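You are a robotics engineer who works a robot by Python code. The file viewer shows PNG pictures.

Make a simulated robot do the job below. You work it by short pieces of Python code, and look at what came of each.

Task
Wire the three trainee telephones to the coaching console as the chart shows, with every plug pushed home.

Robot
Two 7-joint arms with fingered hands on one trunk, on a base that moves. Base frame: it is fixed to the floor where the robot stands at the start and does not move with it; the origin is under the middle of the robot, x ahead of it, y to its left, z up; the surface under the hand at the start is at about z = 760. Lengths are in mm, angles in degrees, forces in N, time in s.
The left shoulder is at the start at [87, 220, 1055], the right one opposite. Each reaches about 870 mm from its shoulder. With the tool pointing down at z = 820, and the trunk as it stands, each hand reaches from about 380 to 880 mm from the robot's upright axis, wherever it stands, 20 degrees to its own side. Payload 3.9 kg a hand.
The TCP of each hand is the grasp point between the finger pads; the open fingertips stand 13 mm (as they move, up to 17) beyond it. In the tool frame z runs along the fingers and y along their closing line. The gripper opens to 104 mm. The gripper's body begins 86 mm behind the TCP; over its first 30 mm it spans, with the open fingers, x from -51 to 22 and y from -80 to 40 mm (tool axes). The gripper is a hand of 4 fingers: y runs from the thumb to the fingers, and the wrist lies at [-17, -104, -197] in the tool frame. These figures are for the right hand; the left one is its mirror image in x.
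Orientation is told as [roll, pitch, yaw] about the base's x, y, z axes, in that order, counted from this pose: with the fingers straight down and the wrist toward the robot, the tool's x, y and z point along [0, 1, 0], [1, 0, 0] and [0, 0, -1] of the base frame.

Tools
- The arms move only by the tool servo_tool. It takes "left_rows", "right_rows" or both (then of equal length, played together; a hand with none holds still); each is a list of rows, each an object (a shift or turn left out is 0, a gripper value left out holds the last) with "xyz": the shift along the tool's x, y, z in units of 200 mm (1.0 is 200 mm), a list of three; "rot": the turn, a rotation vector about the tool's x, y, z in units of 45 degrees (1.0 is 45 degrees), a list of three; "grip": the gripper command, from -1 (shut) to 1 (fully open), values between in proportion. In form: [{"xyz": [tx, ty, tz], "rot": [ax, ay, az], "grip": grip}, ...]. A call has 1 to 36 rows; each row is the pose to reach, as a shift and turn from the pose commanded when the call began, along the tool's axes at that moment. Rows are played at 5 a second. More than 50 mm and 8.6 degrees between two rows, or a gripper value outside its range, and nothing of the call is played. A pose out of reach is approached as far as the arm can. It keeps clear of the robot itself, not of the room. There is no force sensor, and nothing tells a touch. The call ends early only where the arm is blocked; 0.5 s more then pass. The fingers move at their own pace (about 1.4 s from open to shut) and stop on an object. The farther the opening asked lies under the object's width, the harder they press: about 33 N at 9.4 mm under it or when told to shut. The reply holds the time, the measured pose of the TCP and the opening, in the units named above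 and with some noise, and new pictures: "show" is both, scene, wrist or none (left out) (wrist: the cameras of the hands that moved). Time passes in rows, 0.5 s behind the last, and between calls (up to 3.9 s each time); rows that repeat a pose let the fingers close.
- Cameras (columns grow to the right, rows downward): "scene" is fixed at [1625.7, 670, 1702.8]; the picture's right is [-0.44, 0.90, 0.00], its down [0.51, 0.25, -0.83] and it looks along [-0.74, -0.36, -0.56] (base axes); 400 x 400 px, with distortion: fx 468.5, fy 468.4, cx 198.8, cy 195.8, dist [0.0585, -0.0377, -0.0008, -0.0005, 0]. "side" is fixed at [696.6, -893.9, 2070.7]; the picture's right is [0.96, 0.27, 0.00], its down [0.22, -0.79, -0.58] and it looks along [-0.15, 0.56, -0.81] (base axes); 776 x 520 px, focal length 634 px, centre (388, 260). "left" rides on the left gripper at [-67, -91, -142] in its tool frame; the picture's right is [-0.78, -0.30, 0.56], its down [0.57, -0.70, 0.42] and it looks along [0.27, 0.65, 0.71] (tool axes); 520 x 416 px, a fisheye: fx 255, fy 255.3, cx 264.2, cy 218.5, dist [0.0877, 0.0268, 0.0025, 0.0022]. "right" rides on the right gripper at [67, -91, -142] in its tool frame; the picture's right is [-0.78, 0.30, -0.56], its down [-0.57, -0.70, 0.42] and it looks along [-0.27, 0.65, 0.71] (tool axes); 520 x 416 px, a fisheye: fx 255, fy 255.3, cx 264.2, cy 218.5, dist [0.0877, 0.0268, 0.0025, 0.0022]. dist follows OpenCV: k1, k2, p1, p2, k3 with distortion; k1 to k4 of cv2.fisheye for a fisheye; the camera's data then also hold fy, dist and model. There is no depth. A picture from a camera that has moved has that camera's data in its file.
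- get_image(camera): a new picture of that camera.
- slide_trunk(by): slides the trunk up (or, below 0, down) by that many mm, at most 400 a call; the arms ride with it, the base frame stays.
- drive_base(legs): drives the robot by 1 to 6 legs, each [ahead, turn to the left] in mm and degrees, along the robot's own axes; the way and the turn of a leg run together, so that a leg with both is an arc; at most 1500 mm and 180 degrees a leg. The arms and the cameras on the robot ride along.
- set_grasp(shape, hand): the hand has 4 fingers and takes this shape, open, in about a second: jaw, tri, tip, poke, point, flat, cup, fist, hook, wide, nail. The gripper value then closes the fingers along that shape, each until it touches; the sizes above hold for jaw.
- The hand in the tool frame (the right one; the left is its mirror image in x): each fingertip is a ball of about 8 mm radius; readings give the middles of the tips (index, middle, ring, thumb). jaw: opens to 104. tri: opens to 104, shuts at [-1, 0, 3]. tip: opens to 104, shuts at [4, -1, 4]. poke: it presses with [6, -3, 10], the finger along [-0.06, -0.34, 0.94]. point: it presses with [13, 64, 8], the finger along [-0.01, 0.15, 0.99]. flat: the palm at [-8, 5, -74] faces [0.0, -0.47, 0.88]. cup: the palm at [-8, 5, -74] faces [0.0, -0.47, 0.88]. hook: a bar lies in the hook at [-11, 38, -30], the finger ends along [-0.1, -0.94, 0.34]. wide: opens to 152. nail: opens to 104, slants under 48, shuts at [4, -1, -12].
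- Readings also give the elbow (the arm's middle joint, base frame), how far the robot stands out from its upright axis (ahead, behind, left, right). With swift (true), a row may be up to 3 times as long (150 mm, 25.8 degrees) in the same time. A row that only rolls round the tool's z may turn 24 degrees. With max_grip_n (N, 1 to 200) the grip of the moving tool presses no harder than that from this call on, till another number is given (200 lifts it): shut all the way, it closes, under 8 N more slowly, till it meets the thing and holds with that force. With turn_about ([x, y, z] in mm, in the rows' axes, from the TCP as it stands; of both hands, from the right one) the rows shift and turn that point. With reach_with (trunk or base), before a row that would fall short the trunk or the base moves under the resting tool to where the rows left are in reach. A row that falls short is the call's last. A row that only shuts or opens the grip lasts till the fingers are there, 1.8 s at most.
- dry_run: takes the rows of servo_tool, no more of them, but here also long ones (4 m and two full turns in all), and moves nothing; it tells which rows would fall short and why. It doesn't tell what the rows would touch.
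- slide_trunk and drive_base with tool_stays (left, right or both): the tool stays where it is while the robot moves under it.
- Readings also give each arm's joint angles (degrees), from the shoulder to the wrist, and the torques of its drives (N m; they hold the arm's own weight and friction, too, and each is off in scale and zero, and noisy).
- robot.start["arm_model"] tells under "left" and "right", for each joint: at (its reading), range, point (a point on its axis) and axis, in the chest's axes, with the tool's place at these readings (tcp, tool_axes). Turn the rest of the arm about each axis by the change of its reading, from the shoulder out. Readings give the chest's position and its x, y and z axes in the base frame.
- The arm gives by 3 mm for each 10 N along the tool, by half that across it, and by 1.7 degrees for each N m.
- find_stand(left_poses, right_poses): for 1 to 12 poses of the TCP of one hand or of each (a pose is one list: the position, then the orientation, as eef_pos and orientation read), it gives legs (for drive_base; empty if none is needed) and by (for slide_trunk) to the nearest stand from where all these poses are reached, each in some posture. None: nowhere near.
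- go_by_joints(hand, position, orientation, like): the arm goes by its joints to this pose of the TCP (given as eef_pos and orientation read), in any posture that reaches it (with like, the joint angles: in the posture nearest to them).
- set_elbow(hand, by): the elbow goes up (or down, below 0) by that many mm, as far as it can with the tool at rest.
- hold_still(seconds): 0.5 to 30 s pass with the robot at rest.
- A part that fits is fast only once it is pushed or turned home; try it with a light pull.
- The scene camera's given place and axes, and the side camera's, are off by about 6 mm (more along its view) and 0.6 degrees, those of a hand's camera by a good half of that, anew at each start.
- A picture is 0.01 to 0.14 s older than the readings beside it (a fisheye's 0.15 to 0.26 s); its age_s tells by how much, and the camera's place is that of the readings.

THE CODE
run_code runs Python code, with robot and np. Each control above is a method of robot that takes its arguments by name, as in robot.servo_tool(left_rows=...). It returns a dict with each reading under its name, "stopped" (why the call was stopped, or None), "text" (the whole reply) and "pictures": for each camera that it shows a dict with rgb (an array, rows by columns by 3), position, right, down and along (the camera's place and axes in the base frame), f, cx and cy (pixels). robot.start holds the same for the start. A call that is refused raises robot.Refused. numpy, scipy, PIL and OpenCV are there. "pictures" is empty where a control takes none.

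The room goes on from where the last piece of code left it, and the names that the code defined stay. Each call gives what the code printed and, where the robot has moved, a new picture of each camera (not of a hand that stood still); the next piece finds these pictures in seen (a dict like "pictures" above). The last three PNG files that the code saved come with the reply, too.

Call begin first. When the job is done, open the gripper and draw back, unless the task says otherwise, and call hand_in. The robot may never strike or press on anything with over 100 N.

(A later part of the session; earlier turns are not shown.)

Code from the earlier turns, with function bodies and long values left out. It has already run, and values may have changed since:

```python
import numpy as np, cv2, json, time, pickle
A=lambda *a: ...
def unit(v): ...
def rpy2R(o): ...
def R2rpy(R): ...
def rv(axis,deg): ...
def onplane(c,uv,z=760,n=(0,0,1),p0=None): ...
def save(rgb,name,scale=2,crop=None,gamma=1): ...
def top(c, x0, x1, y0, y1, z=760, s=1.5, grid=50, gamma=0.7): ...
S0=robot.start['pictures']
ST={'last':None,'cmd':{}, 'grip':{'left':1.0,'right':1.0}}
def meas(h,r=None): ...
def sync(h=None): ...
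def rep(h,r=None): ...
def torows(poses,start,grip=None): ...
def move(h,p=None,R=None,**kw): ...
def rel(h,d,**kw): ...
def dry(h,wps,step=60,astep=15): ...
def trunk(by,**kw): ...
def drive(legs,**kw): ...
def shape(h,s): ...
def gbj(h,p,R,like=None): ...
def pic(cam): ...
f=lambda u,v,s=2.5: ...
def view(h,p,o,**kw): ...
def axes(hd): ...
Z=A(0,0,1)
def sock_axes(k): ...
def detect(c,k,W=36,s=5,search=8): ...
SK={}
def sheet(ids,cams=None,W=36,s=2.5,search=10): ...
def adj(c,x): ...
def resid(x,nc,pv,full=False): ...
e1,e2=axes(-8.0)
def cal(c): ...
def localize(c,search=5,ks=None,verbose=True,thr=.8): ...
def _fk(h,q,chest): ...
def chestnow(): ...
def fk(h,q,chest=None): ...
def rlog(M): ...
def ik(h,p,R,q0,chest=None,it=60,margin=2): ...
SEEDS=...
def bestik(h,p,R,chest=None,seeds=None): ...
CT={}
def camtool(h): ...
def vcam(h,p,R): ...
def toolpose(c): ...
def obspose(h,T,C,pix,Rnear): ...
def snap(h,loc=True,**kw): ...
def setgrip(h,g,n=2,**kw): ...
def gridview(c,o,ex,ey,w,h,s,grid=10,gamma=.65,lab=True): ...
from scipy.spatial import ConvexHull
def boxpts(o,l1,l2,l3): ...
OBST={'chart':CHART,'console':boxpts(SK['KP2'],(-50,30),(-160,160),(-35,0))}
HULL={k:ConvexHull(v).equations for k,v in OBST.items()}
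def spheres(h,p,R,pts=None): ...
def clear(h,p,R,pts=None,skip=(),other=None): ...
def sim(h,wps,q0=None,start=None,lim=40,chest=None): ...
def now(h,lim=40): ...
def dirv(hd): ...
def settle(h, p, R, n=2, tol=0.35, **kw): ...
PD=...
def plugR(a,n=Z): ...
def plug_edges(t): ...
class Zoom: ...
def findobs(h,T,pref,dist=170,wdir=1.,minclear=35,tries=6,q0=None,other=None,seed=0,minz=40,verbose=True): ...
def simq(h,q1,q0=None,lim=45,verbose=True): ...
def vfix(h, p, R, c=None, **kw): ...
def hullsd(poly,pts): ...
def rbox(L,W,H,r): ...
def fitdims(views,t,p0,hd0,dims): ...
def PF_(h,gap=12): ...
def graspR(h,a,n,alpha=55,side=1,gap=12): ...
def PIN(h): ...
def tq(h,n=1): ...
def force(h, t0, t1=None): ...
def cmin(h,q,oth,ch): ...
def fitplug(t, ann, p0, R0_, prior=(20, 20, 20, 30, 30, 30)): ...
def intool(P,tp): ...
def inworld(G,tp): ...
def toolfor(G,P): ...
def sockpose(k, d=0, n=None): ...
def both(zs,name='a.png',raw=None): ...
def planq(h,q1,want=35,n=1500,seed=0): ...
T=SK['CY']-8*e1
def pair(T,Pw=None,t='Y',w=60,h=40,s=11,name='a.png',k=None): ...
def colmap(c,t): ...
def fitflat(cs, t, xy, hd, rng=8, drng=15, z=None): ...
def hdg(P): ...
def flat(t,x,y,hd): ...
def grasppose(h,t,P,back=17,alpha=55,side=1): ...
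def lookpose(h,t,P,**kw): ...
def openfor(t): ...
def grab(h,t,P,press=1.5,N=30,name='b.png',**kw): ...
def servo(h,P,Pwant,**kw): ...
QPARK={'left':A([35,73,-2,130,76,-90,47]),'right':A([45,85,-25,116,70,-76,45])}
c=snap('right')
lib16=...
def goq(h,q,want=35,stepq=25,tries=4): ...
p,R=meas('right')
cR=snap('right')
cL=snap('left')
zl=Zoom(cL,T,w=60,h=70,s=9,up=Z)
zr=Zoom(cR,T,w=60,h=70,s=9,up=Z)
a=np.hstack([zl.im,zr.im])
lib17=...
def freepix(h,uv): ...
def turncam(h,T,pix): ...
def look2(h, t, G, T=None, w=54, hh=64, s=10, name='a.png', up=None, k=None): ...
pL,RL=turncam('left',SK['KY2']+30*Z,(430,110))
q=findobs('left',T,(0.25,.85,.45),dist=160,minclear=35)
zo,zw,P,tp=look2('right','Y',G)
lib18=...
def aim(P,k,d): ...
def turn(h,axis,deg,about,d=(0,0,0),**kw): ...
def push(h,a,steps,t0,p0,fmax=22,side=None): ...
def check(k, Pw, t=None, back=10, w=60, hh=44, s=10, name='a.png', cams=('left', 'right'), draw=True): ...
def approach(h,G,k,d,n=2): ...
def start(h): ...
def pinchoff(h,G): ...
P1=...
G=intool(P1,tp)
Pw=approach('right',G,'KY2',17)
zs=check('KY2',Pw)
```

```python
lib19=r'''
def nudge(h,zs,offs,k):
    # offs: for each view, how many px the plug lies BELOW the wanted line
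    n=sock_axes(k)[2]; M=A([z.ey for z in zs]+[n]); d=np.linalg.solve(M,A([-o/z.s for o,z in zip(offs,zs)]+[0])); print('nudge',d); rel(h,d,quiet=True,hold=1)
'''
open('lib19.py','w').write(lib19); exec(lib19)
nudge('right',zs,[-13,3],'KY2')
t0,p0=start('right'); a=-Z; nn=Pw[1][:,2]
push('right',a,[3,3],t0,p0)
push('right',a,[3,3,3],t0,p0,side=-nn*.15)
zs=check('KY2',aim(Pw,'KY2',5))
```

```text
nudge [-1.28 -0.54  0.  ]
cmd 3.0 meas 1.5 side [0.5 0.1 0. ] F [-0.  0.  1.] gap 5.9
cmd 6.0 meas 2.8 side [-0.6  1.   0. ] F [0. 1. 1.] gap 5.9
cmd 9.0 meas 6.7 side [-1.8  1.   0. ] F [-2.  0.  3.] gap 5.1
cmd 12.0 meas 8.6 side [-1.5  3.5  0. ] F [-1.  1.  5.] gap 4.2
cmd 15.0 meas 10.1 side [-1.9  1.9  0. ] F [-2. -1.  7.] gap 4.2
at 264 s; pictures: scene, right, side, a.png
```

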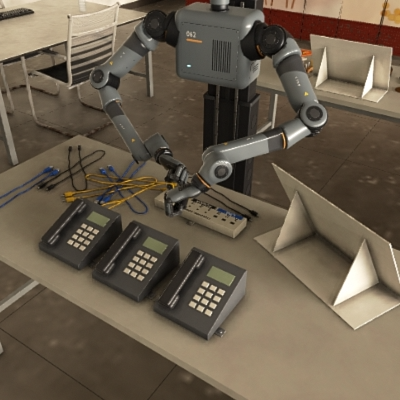

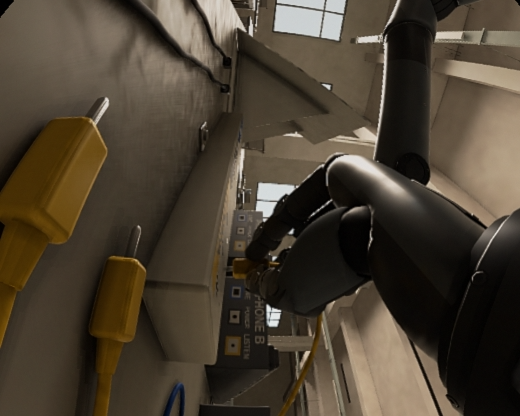

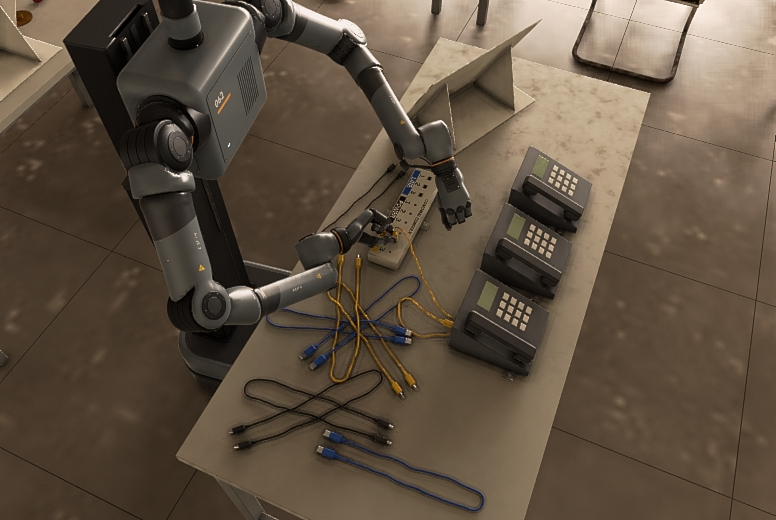

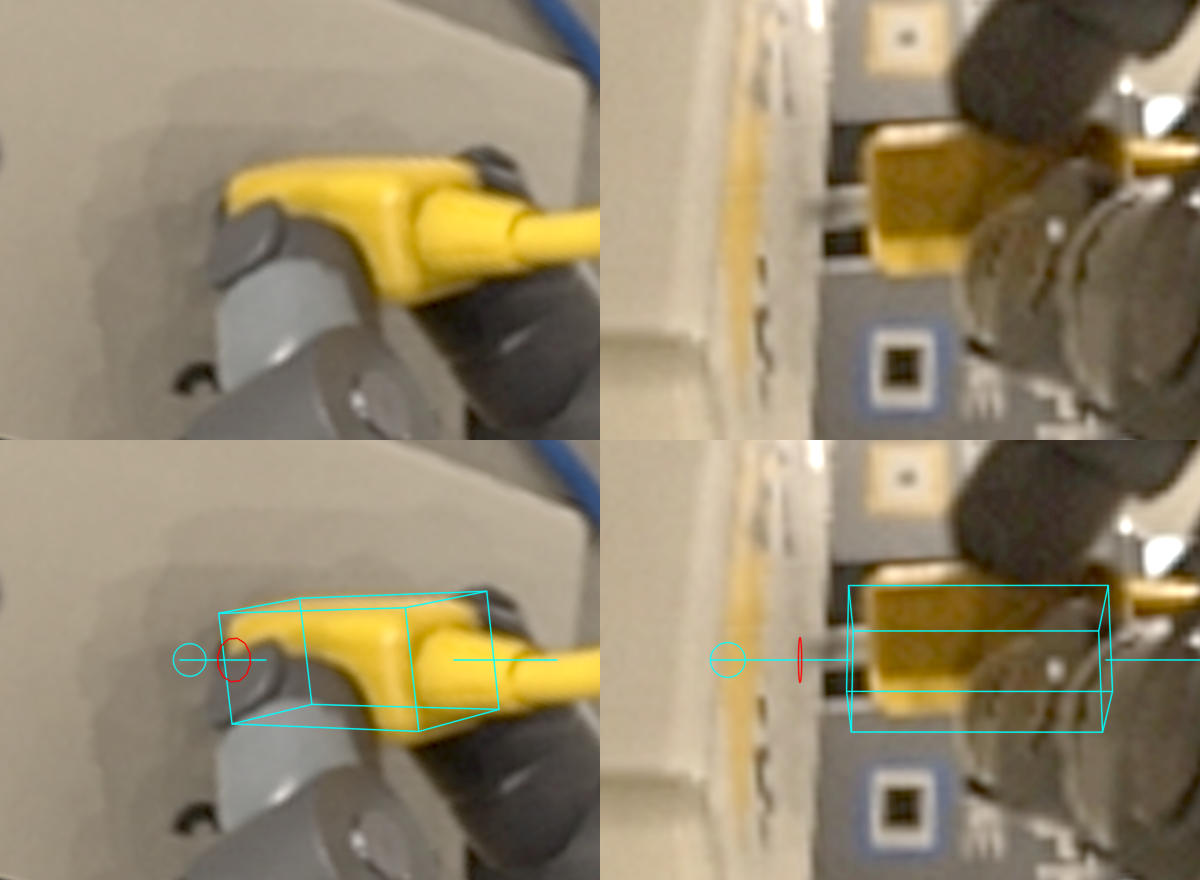

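```python
nudge('right',zs,[8,-17],'KY2')
push('right',a,[3,3,3],t0,p0,side=-nn*.12)
zs=check('KY2',aim(Pw,'KY2',0))
```

```text
nudge [ 0.87 -1.46  0.  ]
cmd 18.0 meas 11.8 side [0.6 0.8 0. ] F [-4. -3. 11.] gap 4.1
cmd 21.0 meas 12.0 side [1.7 0.8 0. ] F [-4. -3. 13.] gap 4.1
cmd 24.0 meas 16.9 side [1.7 2.2 0. ] F [-5. -3. 12.] gap 4.1
at 268 s; pictures: scene, right, side, a.png
```

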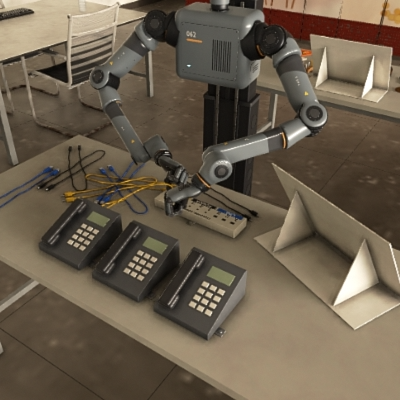

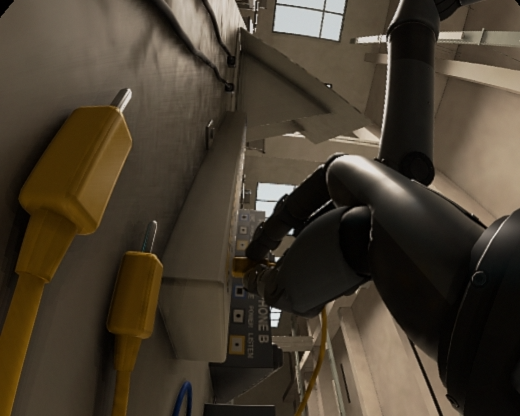

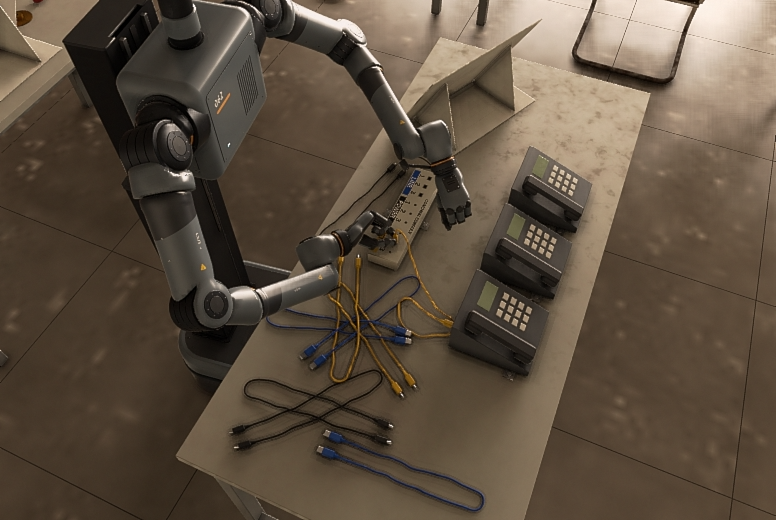

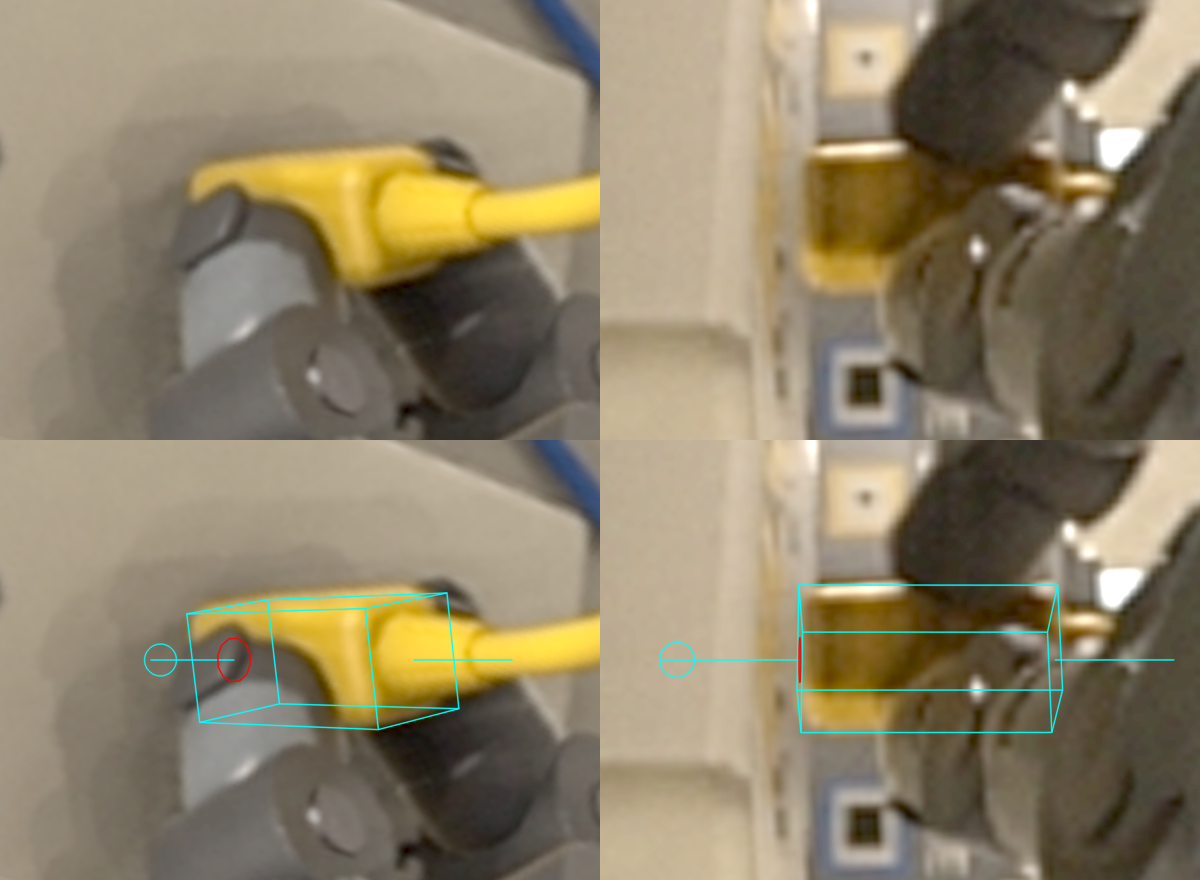

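```python
lib20=r'''
def finish(h,k,Pw,t0,p0,extra=2,gopen=-.66,pull=3.5):
    a=-sock_axes(k)[2]
    if extra: push(h,a,[extra],t0,p0,fmax=40)
    m0=meas(h)[0]
    for i in range(9):
        F=force(h,t0)@a
        if F>pull: break
        rel(h,-a*(3 if F<-5 else 1.5),quiet=True,hold=1,step=1.5)
    print('pull %.1f N, hand back %.1f'%(force(h,t0)@a,(m0-meas(h)[0])@a))
    rel(h,a*2,quiet=True,hold=1)
    r=setgrip(h,gopen,n=3); print('open',r[h+'_finger_gap'])
    n=Pw[1][:,2]; Rt=ST['cmd'][h][1]; n=n*np.sign(-Rt[:,2]@n)
    rel(h,n*24-a*5,step=6,quiet=True)
    rel(h,(n*35-a*15) if k[0]=='K' else (n*40-a*25),step=12,quiet=True)
DONE={}
'''
open('lib20.py','w').write(lib20); exec(lib20)
finish('right','KY2',Pw,t0,p0)
zs=check('KY2',aim(Pw,'KY2',0))
DONE['CY']=DONE['KY2']='Y1'
```

```text
cmd 26.0 meas 17.1 side [1.7 1.7 0. ] F [-5. -4. 16.] gap 4.4
pull 6.2 N, hand back 2.8
open 17.3
at 278 s; pictures: scene, right, side, a.png
```

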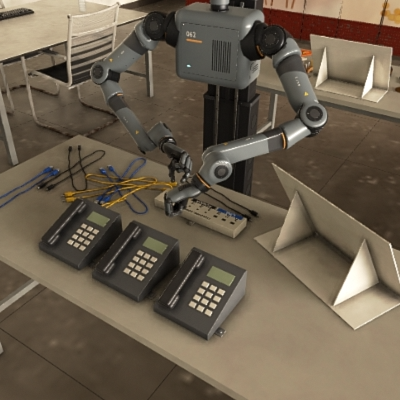

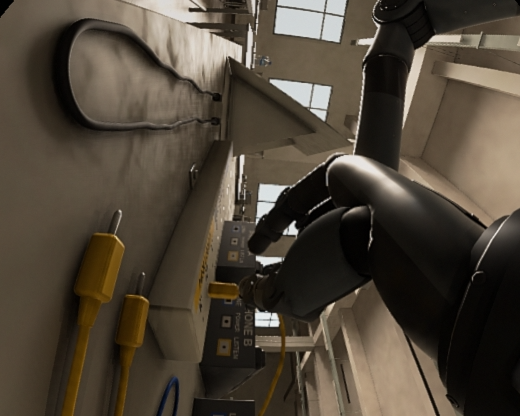

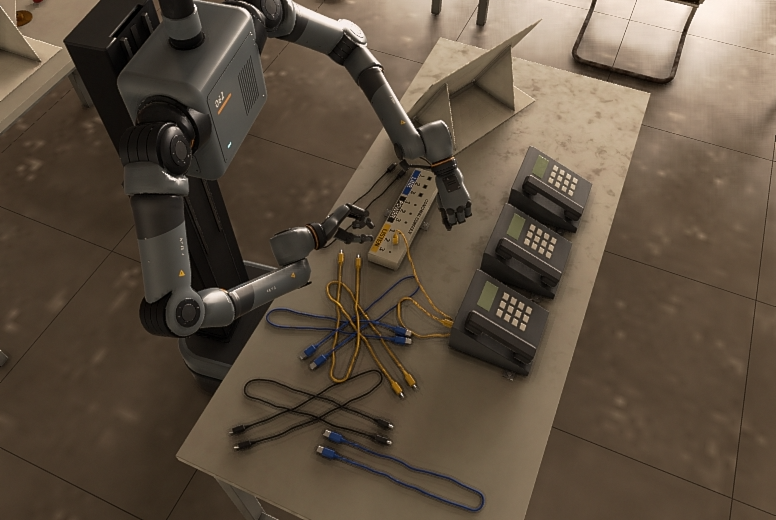

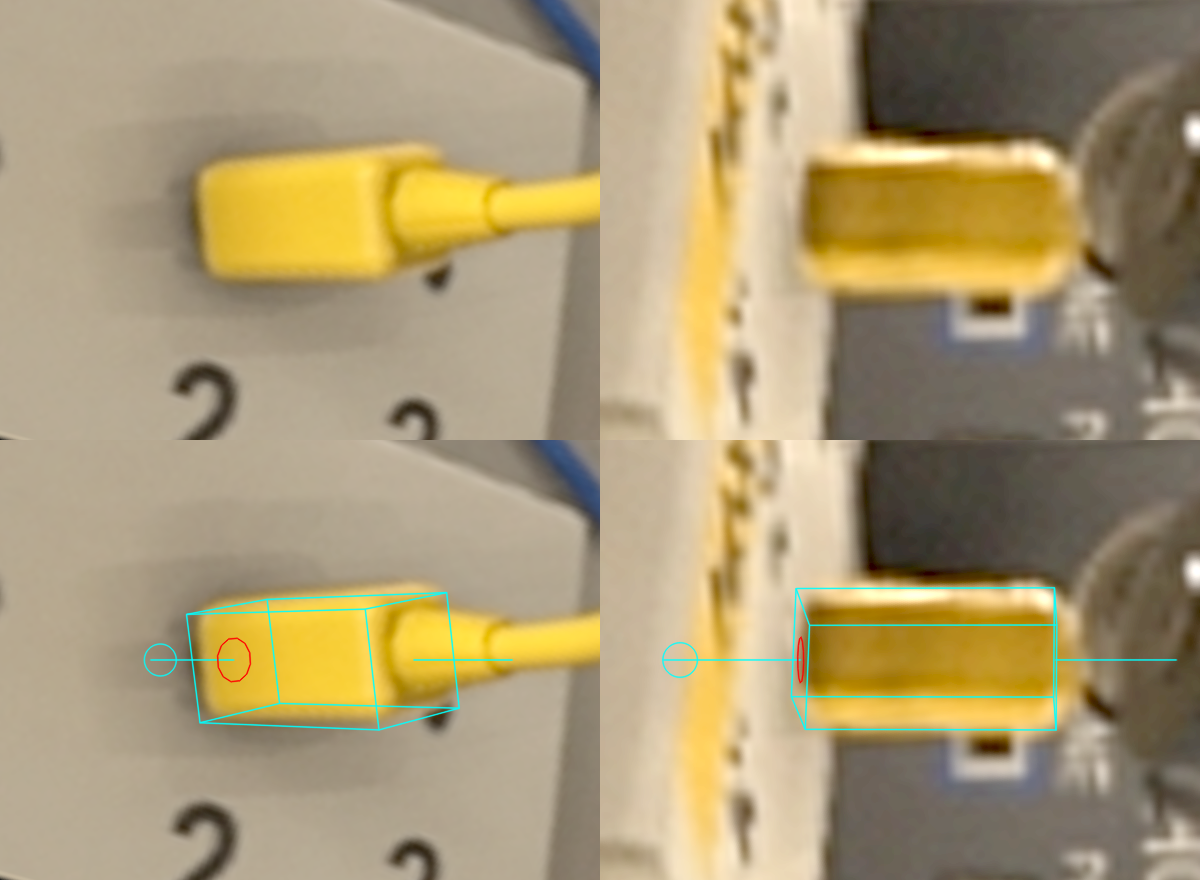

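```python
rel('right',(0,-30,80),quiet=True)
goq('left',QPARK['left'])
Gn={h:intool(flat('Y',0,0,0),grasppose(h,'Y',flat('Y',0,0,0))) for h in ('left','right')}
far=(A(0,3000,3000),np.eye(3),np.zeros((7,3))+3000)
def reach(h,p,R,chest=None,seeds=None):
    best=None
    for s in (seeds or SEEDS[:3]+[[30,0,-30,60,-20,-100,160]]):
        q,e,m,pts=ik(h,A(p),R,s,chest,it=45)
        if e<2:
            cl=clear(h,p,R,pts,other=far); sc=min(m,cl['chart'][0]/2)
            if pts[3,2]>880 and (best is None or sc>best[0]): best=(sc,int(m),cl['chart'][0],np.round(q))
    return best
for h,ks,rolls in (('right',['BY','BP','AY','AP'],(0,25,45)),('left',['BY','BL','AY','AP','AL'],(0,-25))):
  for k in ks:
    for roll in rolls:
        p,R=toolfor(Gn[h],sockpose(k,0,n=rv(e1,roll)@Z)); o=[]
        for cz in (1100,1250):
            b=reach(h,p,R,(A(0,0,cz),np.eye(3))); o.append(None if b is None else b[1:3])
        print(h,k,roll,o)
```

```text
off plan [ 43.  56. -17. 122.  68. -66.   8.] [56.0, 77.6, -37.3, 124.2, 77.7, -45.8, 15.0]
goq vias 0 clear 35
left t 284.4 pos [ 518.3  236.4 1231.3] rpy [-7.4 -2.7 -6.8] gap 0.0 err [ 0.18 -0.56  0.31] [-0.29  0.08  0.3 ] 
   q [ 36.1  83.8  -5.8 130.1  82.4 -80.9  48.9] elbow [ 174.6  498.  1256. ] stopped None
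left clear {}
right BY 0 [None, None]
right BY 25 [(2, 165), None]
right BY 45 [(4, 210), (2, 210)]
right BP 0 [None, None]
right BP 25 [None, None]
right BP 45 [None, None]
right AY 0 [None, None]
right AY 25 [None, None]
right AY 45 [None, None]
right AP 0 [None, None]
right AP 25 [None, None]
right AP 45 [None, None]
left BY 0 [(11, 214), (10, 214)]
left BY -25 [(12, 177), (18, 179)]
left BL 0 [None, (20, 165)]
left BL -25 [(14, 100), (27, 112)]
left AY 0 [(19, 74), (28, 86)]
left AY -25 [(18, 33), (37, 36)]
left AP 0 [(22, 35), (31, 49)]
left AP -25 [(21, 3), (41, 12)]
left AL 0 [(27, 20), (35, 31)]
left AL -25 [(24, -31), (46, -22)]
at 284 s; pictures: scene, right, left, side
```

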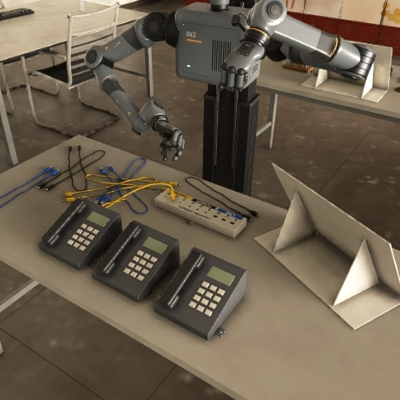

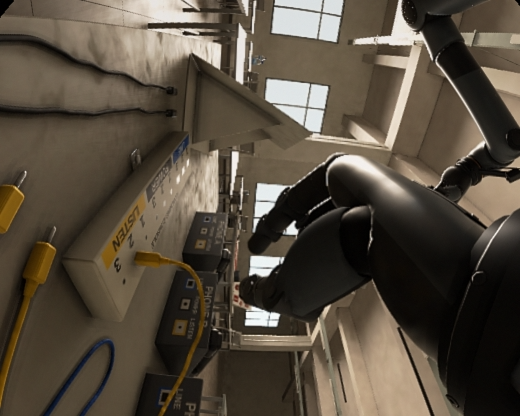

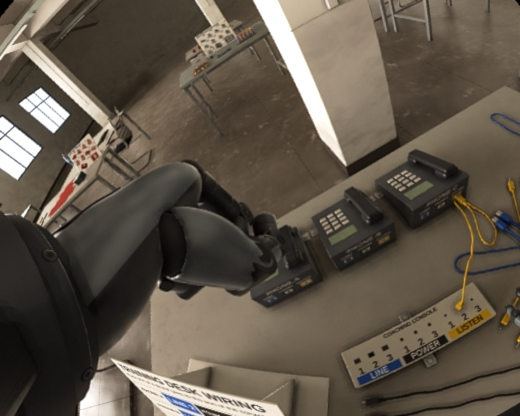

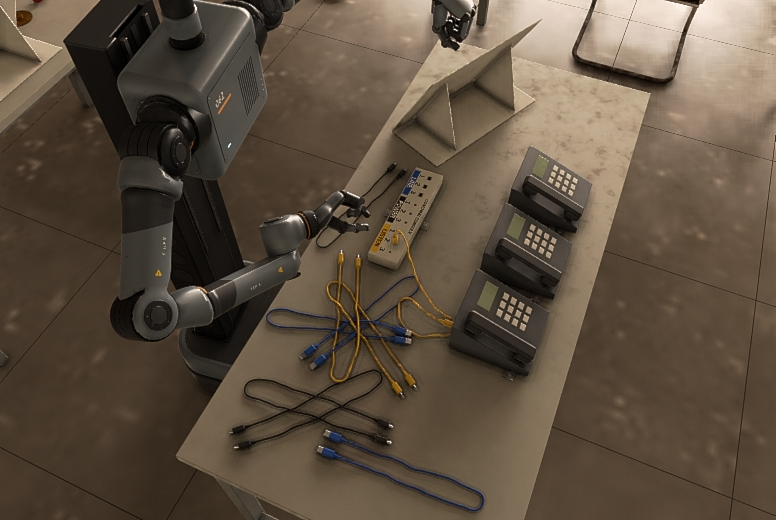

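```python
move('right',(450,-250,1000),rpy2R([0,25,0]))
c=snap('right'); cs_=pic('side')
save(np.hstack([top(c,200,680,-450,60,z=768,s=1.6),]),'a.png',1)
def chestat(x,y,hd,z): return (A(x,y,z),rv(Z,hd))
for k in ('BY','BP'):
  for (x,y,hd) in [(0,0,-20),(0,0,20),(60,0,0),(0,150,-8),(0,250,-8),(40,250,-8),(40,350,-8)]:
    o=[]
    for roll in (0,30):
        p,R=toolfor(Gn['right'],sockpose(k,0,n=rv(e1,roll)@Z))
        for cz in (1100,1250):
            b=reach('right',p,R,chestat(x,y,hd,cz),seeds=[[30,0,-30,60,-20,-100,160],[40,30,-60,80,0,-90,130]]); o.append(None if b is None else b[1])
    print(k,(x,y,hd),o)
```

```text
!! STOP None t: 289.1
left_eef_pos: [517.9, 236.1, 1231.2]
left_orientation: [-7.2, -2.7, -7.0]
left_finger_gap: 0.0
left_shape: fist
left_fingertips: [[-8.2, -4.9, -55.1], [10.7, -6.5, -56.4], [30.3, -10.3, -61.3], [-21.5, 15.2, -18.9]]
left_joint angles: [36.0, 83.9, -5.9, 130.2, 82.3, -80.8, 48.8]
left_joint torques: [10.49, 8.05, 6.13, -1.86, -1.02, 0.6, -0.26]
left_elbow: [174.8, 494.9, 1256.2]
right_eef_
right t 289.1 pos [ 445.3 -224.8  988.8] rpy [-2.4 15.3  9.3] gap 17.3 err [ -4.7  25.2 -11.2] [-1.46 -9.86 10.1 ] 
   q [   8.7   15.1   12.2  126.9 -160.1  115.1  172.2] elbow [ 148.4 -301.9  979.7] stopped None
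Traceback (most recent call last):
  File "code51", line 2, in <module>
    move('right',(450,-250,1000),rpy2R([0,25,0]))
    ~~~~^^^^^^^^^^^^^^^^^^^^^^^^^^^^^^^^^^^^^^^^^
RuntimeError: stopped
at 289 s; pictures: scene, right, side
```

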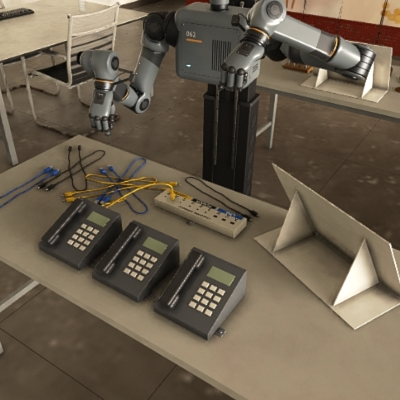

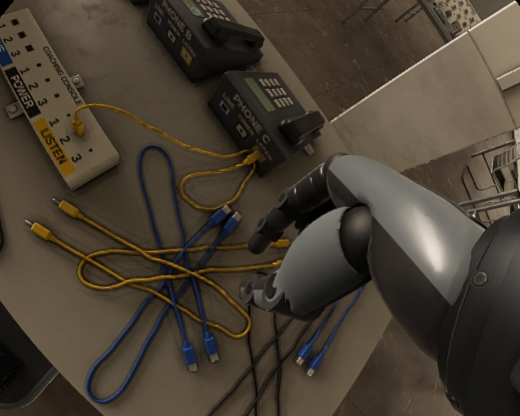

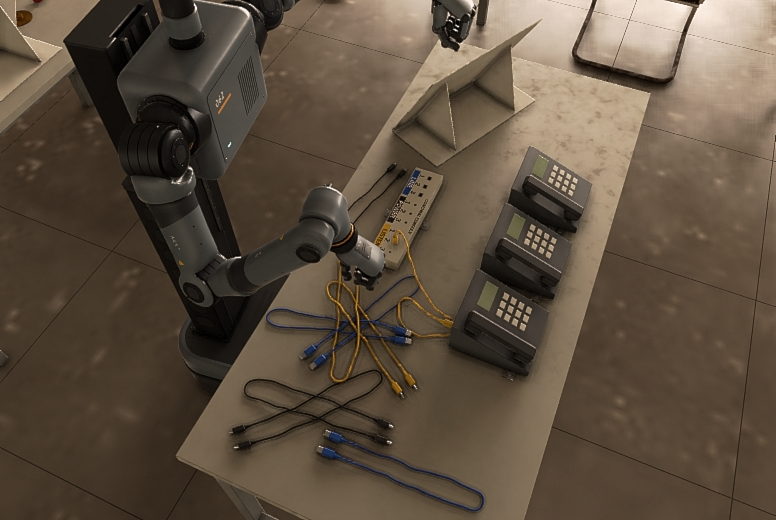

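```python
c=snap('right')
save(top(c,200,680,-450,60,z=768,s=1.8),'a.png',1)
qn=A(40,75,-35,115,55,-75,50)
simq('right',qn,lim=150)
qq=A(ST['last']['right_joint angles'])
print([np.round(fk('right',qq+(qn-qq)*t)[0]).tolist() for t in np.linspace(0,1,7)])
goq('right',qn,want=80,stepq=400)
def chestat(x,y,hd,z): return (A(x,y,z),rv(Z,hd))
for k in ('BY','BP'):
  for (x,y,hd) in [(0,0,-20),(0,0,20),(60,0,0),(0,150,-8),(0,250,-8),(40,250,-8),(40,350,-8)]:
    o=[]
    for roll in (0,30):
        p,R=toolfor(Gn['right'],sockpose(k,0,n=rv(e1,roll)@Z))
        for cz in (1100,1250):
            b=reach('right',p,R,chestat(x,y,hd,cz),seeds=[[30,0,-30,60,-20,-100,160],[40,30,-60,80,0,-90,130]]); o.append(None if b is None else b[1])
    print(k,(x,y,hd),o)
```

```text
loc right ['KL1', 'KL2', 'KL3', 'KP1', 'KP2', 'KP3', 'KY1', 'KY3', 'BL', 'BP', 'BY', 'CL', 'CP'] shift [0.85 0.37 0.19] [-0.05 -0.18  0.07] rms 0.06
simq right {'phoneC': (148, 'hand9'), 'hsC': (135, 'hand11'), 'table': (99, 'hand0')}
[[444.0, -225.0, 989.0], [490.0, -102.0, 1088.0], [469.0, -22.0, 1226.0], [494.0, -36.0, 1346.0], [605.0, -107.0, 1358.0], [682.0, -203.0, 1230.0], [608.0, -306.0, 1079.0]]
goq vias 0 clear 77
right t 294.4 pos [ 608.  -306.6 1077.5] rpy [-3.1  1.2 -4. ] gap 17.3 err [-0.44 -0.13 -1.06] [ 0.12 -0.04  0.17] 
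   q [ 38.9  73.9 -33.3 114.7  54.6 -75.9  49. ] elbow [ 210.2 -480.8 1204.1] stopped None
right clear {}
BY (0, 0, -20) [None, None, None, None]
BY (0, 0, 20) [5, None, None, 5]
BY (60, 0, 0) [None, None, 2, None]
BY (0, 150, -8) [8, None, 13, 9]
BY (0, 250, -8) [12, 6, 14, 18]
BY (40, 250, -8) [None, 11, None, 19]
BY (40, 350, -8) [None, 20, None, 28]
BP (0, 0, -20) [None, None, None, None]
BP (0, 0, 20) [4, None, 6, None]
BP (60, 0, 0) [None, None, None, None]
BP (0, 150, -8) [2, None, 9, 3]
BP (0, 250, -8) [11, None, 15, 14]
BP (40, 250, -8) [7, 5, None, 15]
BP (40, 350, -8) [None, 15, None, 24]
at 294 s; pictures: scene, right, side, a.png
```

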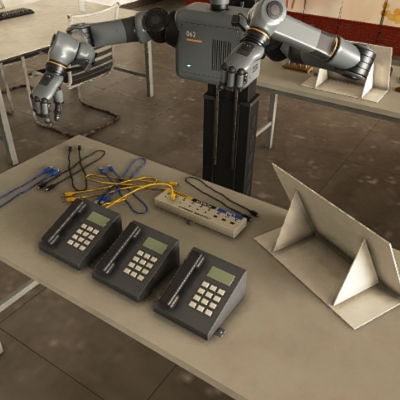

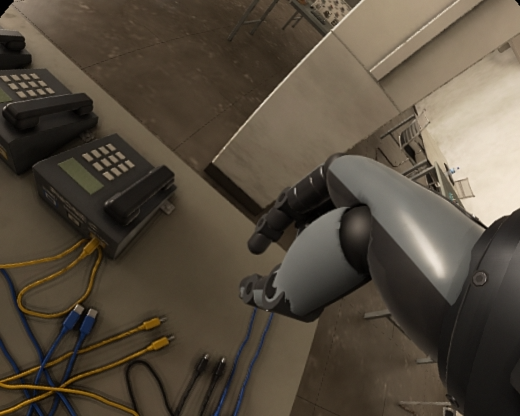

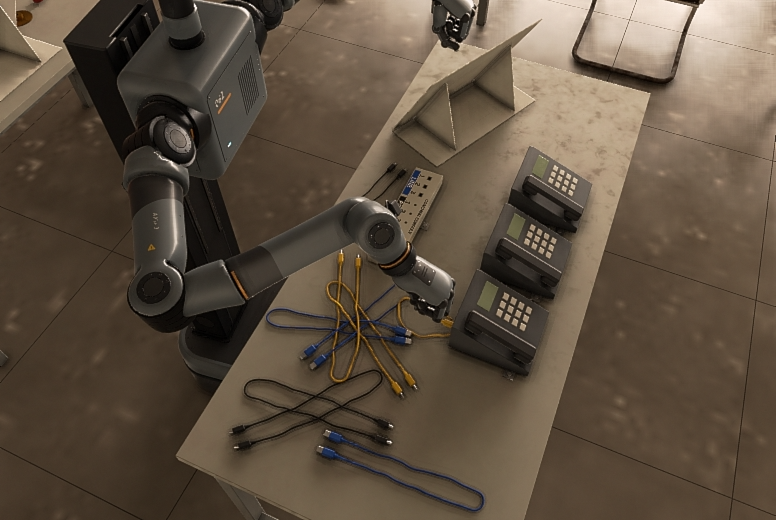

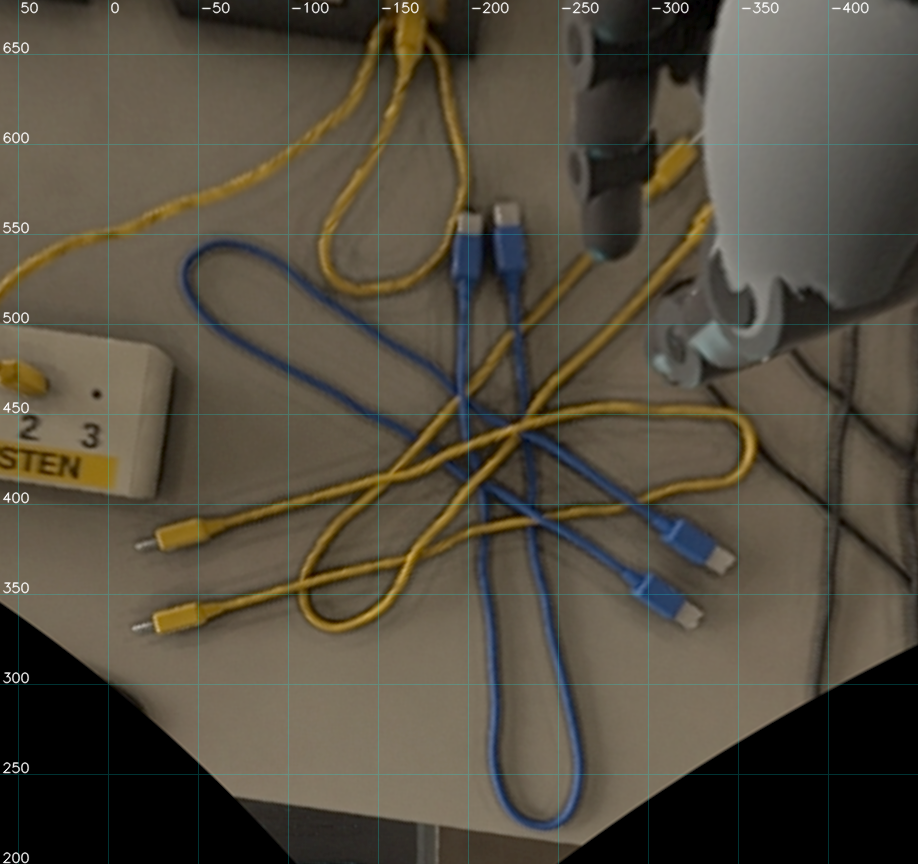

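```python
PY2a,sc=fitflat([c],'Y',(379,-27),101)
PY2b,sc=fitflat([c],'Y',(333,-26),101)
PY3a,sc=fitflat([c],'Y',(598,-323),-42)
def scanpick(t,P,hs=('left','right'),sides=(1,-1),als=(55,),chest=None):
    for h in hs:
        for s in sides:
            for al in als:
                p,R=grasppose(h,t,P,alpha=al,side=s); b=reach(h,p,R,chest,seeds=SEEDS[:5]+[[30,0,-30,60,-20,-100,160]])
                print(h,'side',s,'al',al,b,'' if b is None else {k:v for k,v in clear(h,p,R,other=far).items() if v[0]<12 and k!='table'})
scanpick('Y',PY2a,hs=('left',),sides=(-1,),als=(65,80))
for x,y,hd in ((590,120,-20),(600,110,-40),(590,150,-30)):
    print(x,y,hd); P_=flat('Y',x,y,hd); scanpick('Y',P_,hs=('left',),sides=(-1,),als=(65,80)); scanpick('Y',P_,hs=('left',),sides=(1,))
print('Y3'); scanpick('Y',PY3a,sides=(1,))
```

```text
flat fit [380.24 -30.72 104.51] score 0.41
flat fit [334.32 -29.14 102.54] score 0.44
flat fit [ 597.31 -322.17  -40.47] score 0.34
left side -1 al 65 (8.433264356024075, 8, 275, array([   7.,  -15.,  -62.,   66.,  -47., -106.,   85.])) {'console': (6, 'hand1')}
left side -1 al 80 (15.9623523332897, 15, 276, array([  2.,  -6., -63.,  82., -43., -99.,  90.])) {'console': (1, 'hand2')}
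590 120 -20
left side -1 al 65 (4.0, 57, 8, array([ 24.,  41., -39.,  86.,  90., -46., -88.])) {}
left side -1 al 80 (4.5, 61, 9, array([ 37.,  41., -49.,  77.,  94., -54., -77.])) {}
left side 1 al 55 (31.332778194885123, 31, 71, array([  77.,   28., -112.,   78., -133.,   72.,   10.])) {'console': (0, 'hand11')}
600 110 -40
left side -1 al 65 (4.5, 48, 9, array([  36.,   34.,  -38.,   66.,  100.,  -67., -112.])) {}
left side -1 al 80 (18.0, 27, 36, array([  41.,   12.,    5.,   31., -128.,   88.,   53.])) {}
left side 1 al 55 (38.48025329172589, 38, 98, array([ 10.,  17., -42.,  86., -22., -68., 134.])) {'console': (5, 'hand13')}
590 150 -30
left side -1 al 65 (-8.0, 55, -16, array([  27.,   40.,  -34.,   77.,   98.,  -60., -104.])) {}
left side -1 al 80 (-2.5, 48, -5, array([ 38.,  38., -43.,  68.,  97., -67., -92.])) {}
left side 1 al 55 (35.84223451232444, 35, 86, array([  6.,  13., -36.,  87., -28., -72., 136.])) {'console': (2, 'hand12')}
Y3
left side 1 al 55 None 
right side 1 al 55 (30.164376070677534, 30, 314, array([  68.,   30., -103.,   43., -107.,   85.,   17.])) {}
at 294 s; pictures: none, as the robot has not moved
```

```python
def reach2(h,p,R,ch):
    best=-1
    for s in ([40,55,-50,105,30,-65,60],[20,10,-35,75,-25,-85,140],[30,60,-20,100,90,-60,-30]):
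        q,e,m,pts=ik(h,A(p),R,s,ch,it=30)
        if e<2 and pts[3,2]>880 and q[5]<5:
            P_,r_,_=spheres(h,p,R,pts); E=HULL['chart']; cc=((P_@E[:,:3].T+E[:,3]).max(1)-r_).min(); best=max(best,min(m,cc/2))
    return int(best)
T_={'L Y2a ring':('left',grasppose('left','Y',PY2a,alpha=70,side=-1)),
 'L Y3':('left',grasppose('left','Y',PY3a)),'L B1':('left',grasppose('left','L',flat('L',552,-222,3))),'L B2':('left',grasppose('left','L',flat('L',340,-315,-122))),
 'L K2':('left',grasppose('left','Y',flat('Y',575,-415,-5))),'L K3':('left',grasppose('left','Y',flat('Y',250,-520,-140)))}
for k in ('BY','BL','AY','AP','AL'): T_['L '+k]=('left',toolfor(Gn['left'],sockpose(k,0)))
for k in ('CP','CL'): T_['R '+k]=('right',toolfor(Gn['right'],sockpose(k,0)))
print(list(T_))
t0_=time.time()
for st in [(0,0,-25),(0,0,-45),(0,-150,-8),(0,-150,-30),(-30,-300,-8),(-30,-300,-30),(-50,-450,-8)]:
    for cz in (1150,1280):
        print(st,cz,[reach2(h,*pr,chestat(*st,cz)) for h,pr in T_.values()])
print(time.time()-t0_)
```

```text
['L Y2a ring', 'L Y3', 'L B1', 'L B2', 'L K2', 'L K3', 'L BY', 'L BL', 'L AY', 'L AP', 'L AL', 'R CP', 'R CL']
(0, 0, -25) 1150 [-1, 12, 16, 33, -1, 16, 15, 13, 23, 20, 19, -1, -1]
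(0, 0, -25) 1280 [12, -1, -1, 40, -1, -1, 17, 24, 29, 23, 25, -1, -1]
(0, 0, -45) 1150 [7, 17, 19, 20, -1, 36, 20, 12, 24, 22, 16, -1, -1]
(0, 0, -45) 1280 [12, 9, 21, 44, -1, 27, 26, 26, 30, 25, 16, -1, -1]
(0, -150, -8) 1150 [-1, 17, -1, 20, -1, 24, 21, 26, 35, 38, 24, -1, -1]
(0, -150, -8) 1280 [23, 10, -1, 43, -1, 18, 23, 29, 35, 33, 31, -1, -1]
(0, -150, -30) 1150 [16, -1, 20, 9, 17, 36, 14, 24, 34, 31, 17, -1, -1]
(0, -150, -30) 1280 [22, 19, 22, 34, -1, 36, 27, 31, 36, 33, 25, -1, -1]
(-30, -300, -8) 1150 [16, 27, 10, 9, -1, 25, 30, 38, 52, 39, -1, -1, -1]
(-30, -300, -8) 1280 [36, 27, 7, 34, -1, 46, 31, 36, 17, -1, -1, -1, -1]
(-30, -300, -30) 1150 [6, -1, 15, 6, 20, 13, 28, 38, 53, 43, 31, -1, -1]
(-30, -300, -30) 1280 [28, 29, 23, 31, 25, 36, 33, 37, 36, -1, -1, -1, -1]
(-50, -450, -8) 1150 [18, 36, -1, 10, 13, 8, 43, 46, -1, -1, -1, -1, -1]
(-50, -450, -8) 1280 [40, 38, 18, 36, 6, 32, 38, -1, -1, -1, -1, -1, -1]
13.231192827224731
at 294 s; pictures: none, as the robot has not moved
```

```python
a=top(S0['scene'],-1300,500,-1100,900,z=0,s=.4,grid=200); b=top(S0['side'],-1300,500,-1100,900,z=0,s=.4,grid=200)
print('chair foot',onplane(S0['scene'],(118,118),0),onplane(S0['scene'],(68,138),0),'back table',onplane(S0['scene'],(400,110),760),onplane(S0['scene'],(290,85),760),onplane(S0['side'],(150,0),760),onplane(S0['side'],(0,125),760))
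print('own table leg',onplane(S0['side'],(213,478),720))
save(np.hstack([a,b]),'a.png',1)
```

```text
chair foot [-1371.42 -1545.26     0.  ] [ -892.46 -1687.57     0.  ] back table [-696.28  618.44  760.  ] [-789.73   47.24  760.  ] [-675.34  880.41  760.  ] [-800.39  174.61  760.  ]
own table leg [ 236.48 -607.34  720.  ]
at 294 s; pictures: a.png
```

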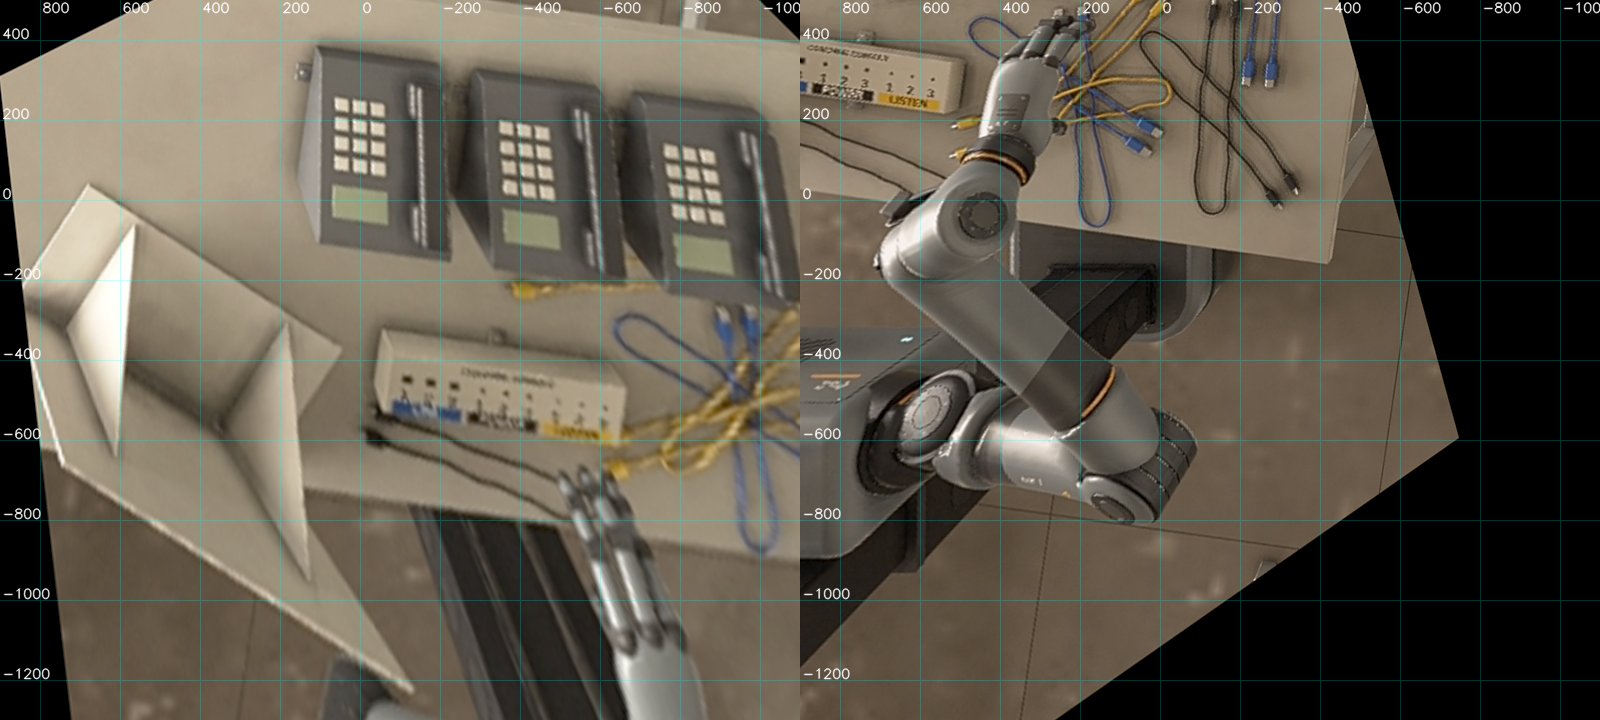

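```python
lib21=r'''
def base(): return A(ST['last']['robot x, y, heading'])
def shunt(x,y,hd,th=28):
    bx,by,bh=base(); d=A(x-bx,y-by); s=-1 if d[1]<0 else 1
    h1=-8-s*th; h2=-8+s*th
    L=np.linalg.solve(np.array([dirv(h1)[:2],dirv(h2)[:2]]).T,d); print('legs',L)
    legs=[[0,h1-bh],[L[0],0],[0,h2-h1],[L[1],0],[0,hd-h2]]
    return drive([[float(a),float(b)] for a,b in legs if abs(a)>2 or abs(b)>1])
def face(hd,**kw): return drive([[0,float(hd-base()[2])]],**kw)
'''
open('lib21.py','w').write(lib21); exec(lib21)
shunt(-10,-140,-30); trunk(30)
print(ST['last']['chest position'],ST['last']['chest axes'],ST['last']['stands out'])
cR=snap('right',search=9); cL=snap('left',search=9)
```

```text
legs [-145.99  156.47]
base [-9.5, -137.7, -28.9] None
trunk [-9.9, -136.8, 1275.6] None
[-9.9, -136.8, 1275.6] [[0.8752, -0.4837, -0.0009], [0.4837, 0.8752, -0.0002], [0.0009, -0.0003, 1.0]] [655.0, 241.0, 570.0, 553.0]
no sockets seen
no sockets seen
at 304 s; pictures: scene, right, left, side
```

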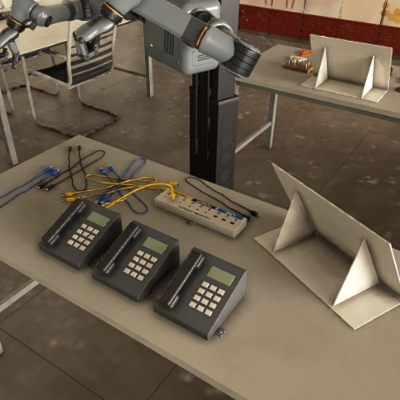

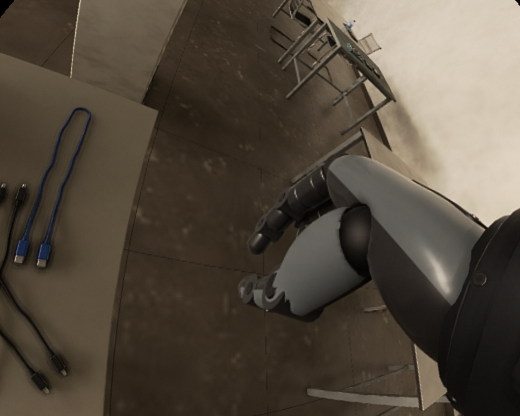

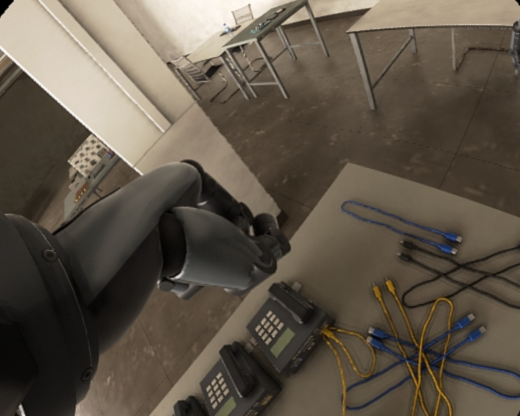

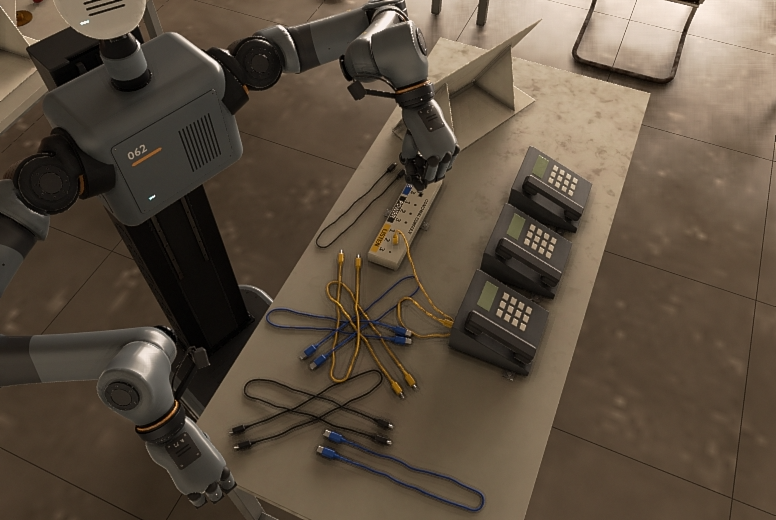

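```python
lib22=r'''
def addplug(k):
    OBST['plug'+k]=boxpts(SK[k],(-8,45),(-9,9),(0,62)) if k[0]=='K' else boxpts(SK[k],(-45,0),(-8,8),(-20,7))
    HULL['plug'+k]=ConvexHull(OBST['plug'+k]).equations
def qfor(h,p,R,seeds=None,prefer=None):
    best=None; qn=A(ST['last'][h+'_joint angles'])
    for s in (seeds or [qn,[40,55,-50,105,30,-65,60],[20,10,-35,75,-25,-85,140],[30,60,-20,100,90,-60,-30],[40,60,-50,100,-40,-60,130]]):
        q,e,m,pts=ik(h,A(p),R,s,it=50)
        if e<2 and pts[3,2]>880:
            cl=clear(h,p,R,pts); sc=min(m,cl['chart'][0]/2,cl['other'][0]/2,35)-np.abs(q-qn).max()/40-(20 if q[5]>0 else 0)
            if best is None or sc>best[0]: best=(sc,q,m)
    if best is None: raise RuntimeError('no ik')
    print('qfor',np.round(best[1]),'margin %.0f'%best[2]); return best[1]
def wireimg(c,t,P,name='a.png',w=80,hh=60,s=7,h=None):
    z=Zoom(c,P[0]-P[1][:,0]*10,w=w,h=hh,s=s); a=z.im.copy(); z.plug(t,*P)
    if h: z.tips(h,toolpose(c))
    save(np.hstack([a,z.im]),name,1); return z
'''
open('lib22.py','w').write(lib22); exec(lib22)
addplug('KY2'); addplug('CY')
shape('left','tip'); setgrip('left',-.6,n=3)
PY2a=(PY2a[0]+1.2*PY2a[1][:,0],PY2a[1])
pg,Rg=grasppose('left','Y',PY2a,alpha=70,side=-1,back=15)
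q=qfor('left',pg+A(0,0,110),Rg)
sim('left',[(pg,Rg)],q0=q,start=(pg+A(0,0,110),Rg))
goq('left',q)
c=snap('left',search=9)
wireimg(c,'Y',PY2a,w=140,hh=100,s=4,h='left')
```

```text
[[-11.3, 52.2, 4.9], [11.7, -4.2, -47.9], [30.3, -7.4, -54.1], [-3.6, -58.2, 2.1]] 95.9
qfor [-32.  -0. -30. 123. -62. -97.  65.] margin 18
sim left maxerr 0 minmargin 21 q [-29.   5. -30. 105. -55. -90.  82.] {'console': (2, 'hand1'), 'table': (17, 'hand6')}
goq vias 0 clear -38
left t 313.8 pos [382.2 -42.  889. ] rpy [18.2 -8.3 30.8] gap 21.4 err [ 0.84 -0.23  0.19] [-0.24  0.09  0.04] 
   q [-32.6  -1.2 -29.8 123.1 -62.1 -96.4  65. ] elbow [  22.7   65.1 1019.2] stopped None
left clear {}
loc left ['KL3', 'KY3', 'AL', 'AY', 'BL', 'BP', 'BY', 'CL', 'CP'] shift [ 0.47 -0.36  0.31] [ 0.01 -0.08 -0.11] rms 0.07
at 314 s; pictures: scene, left, side, a.png
```

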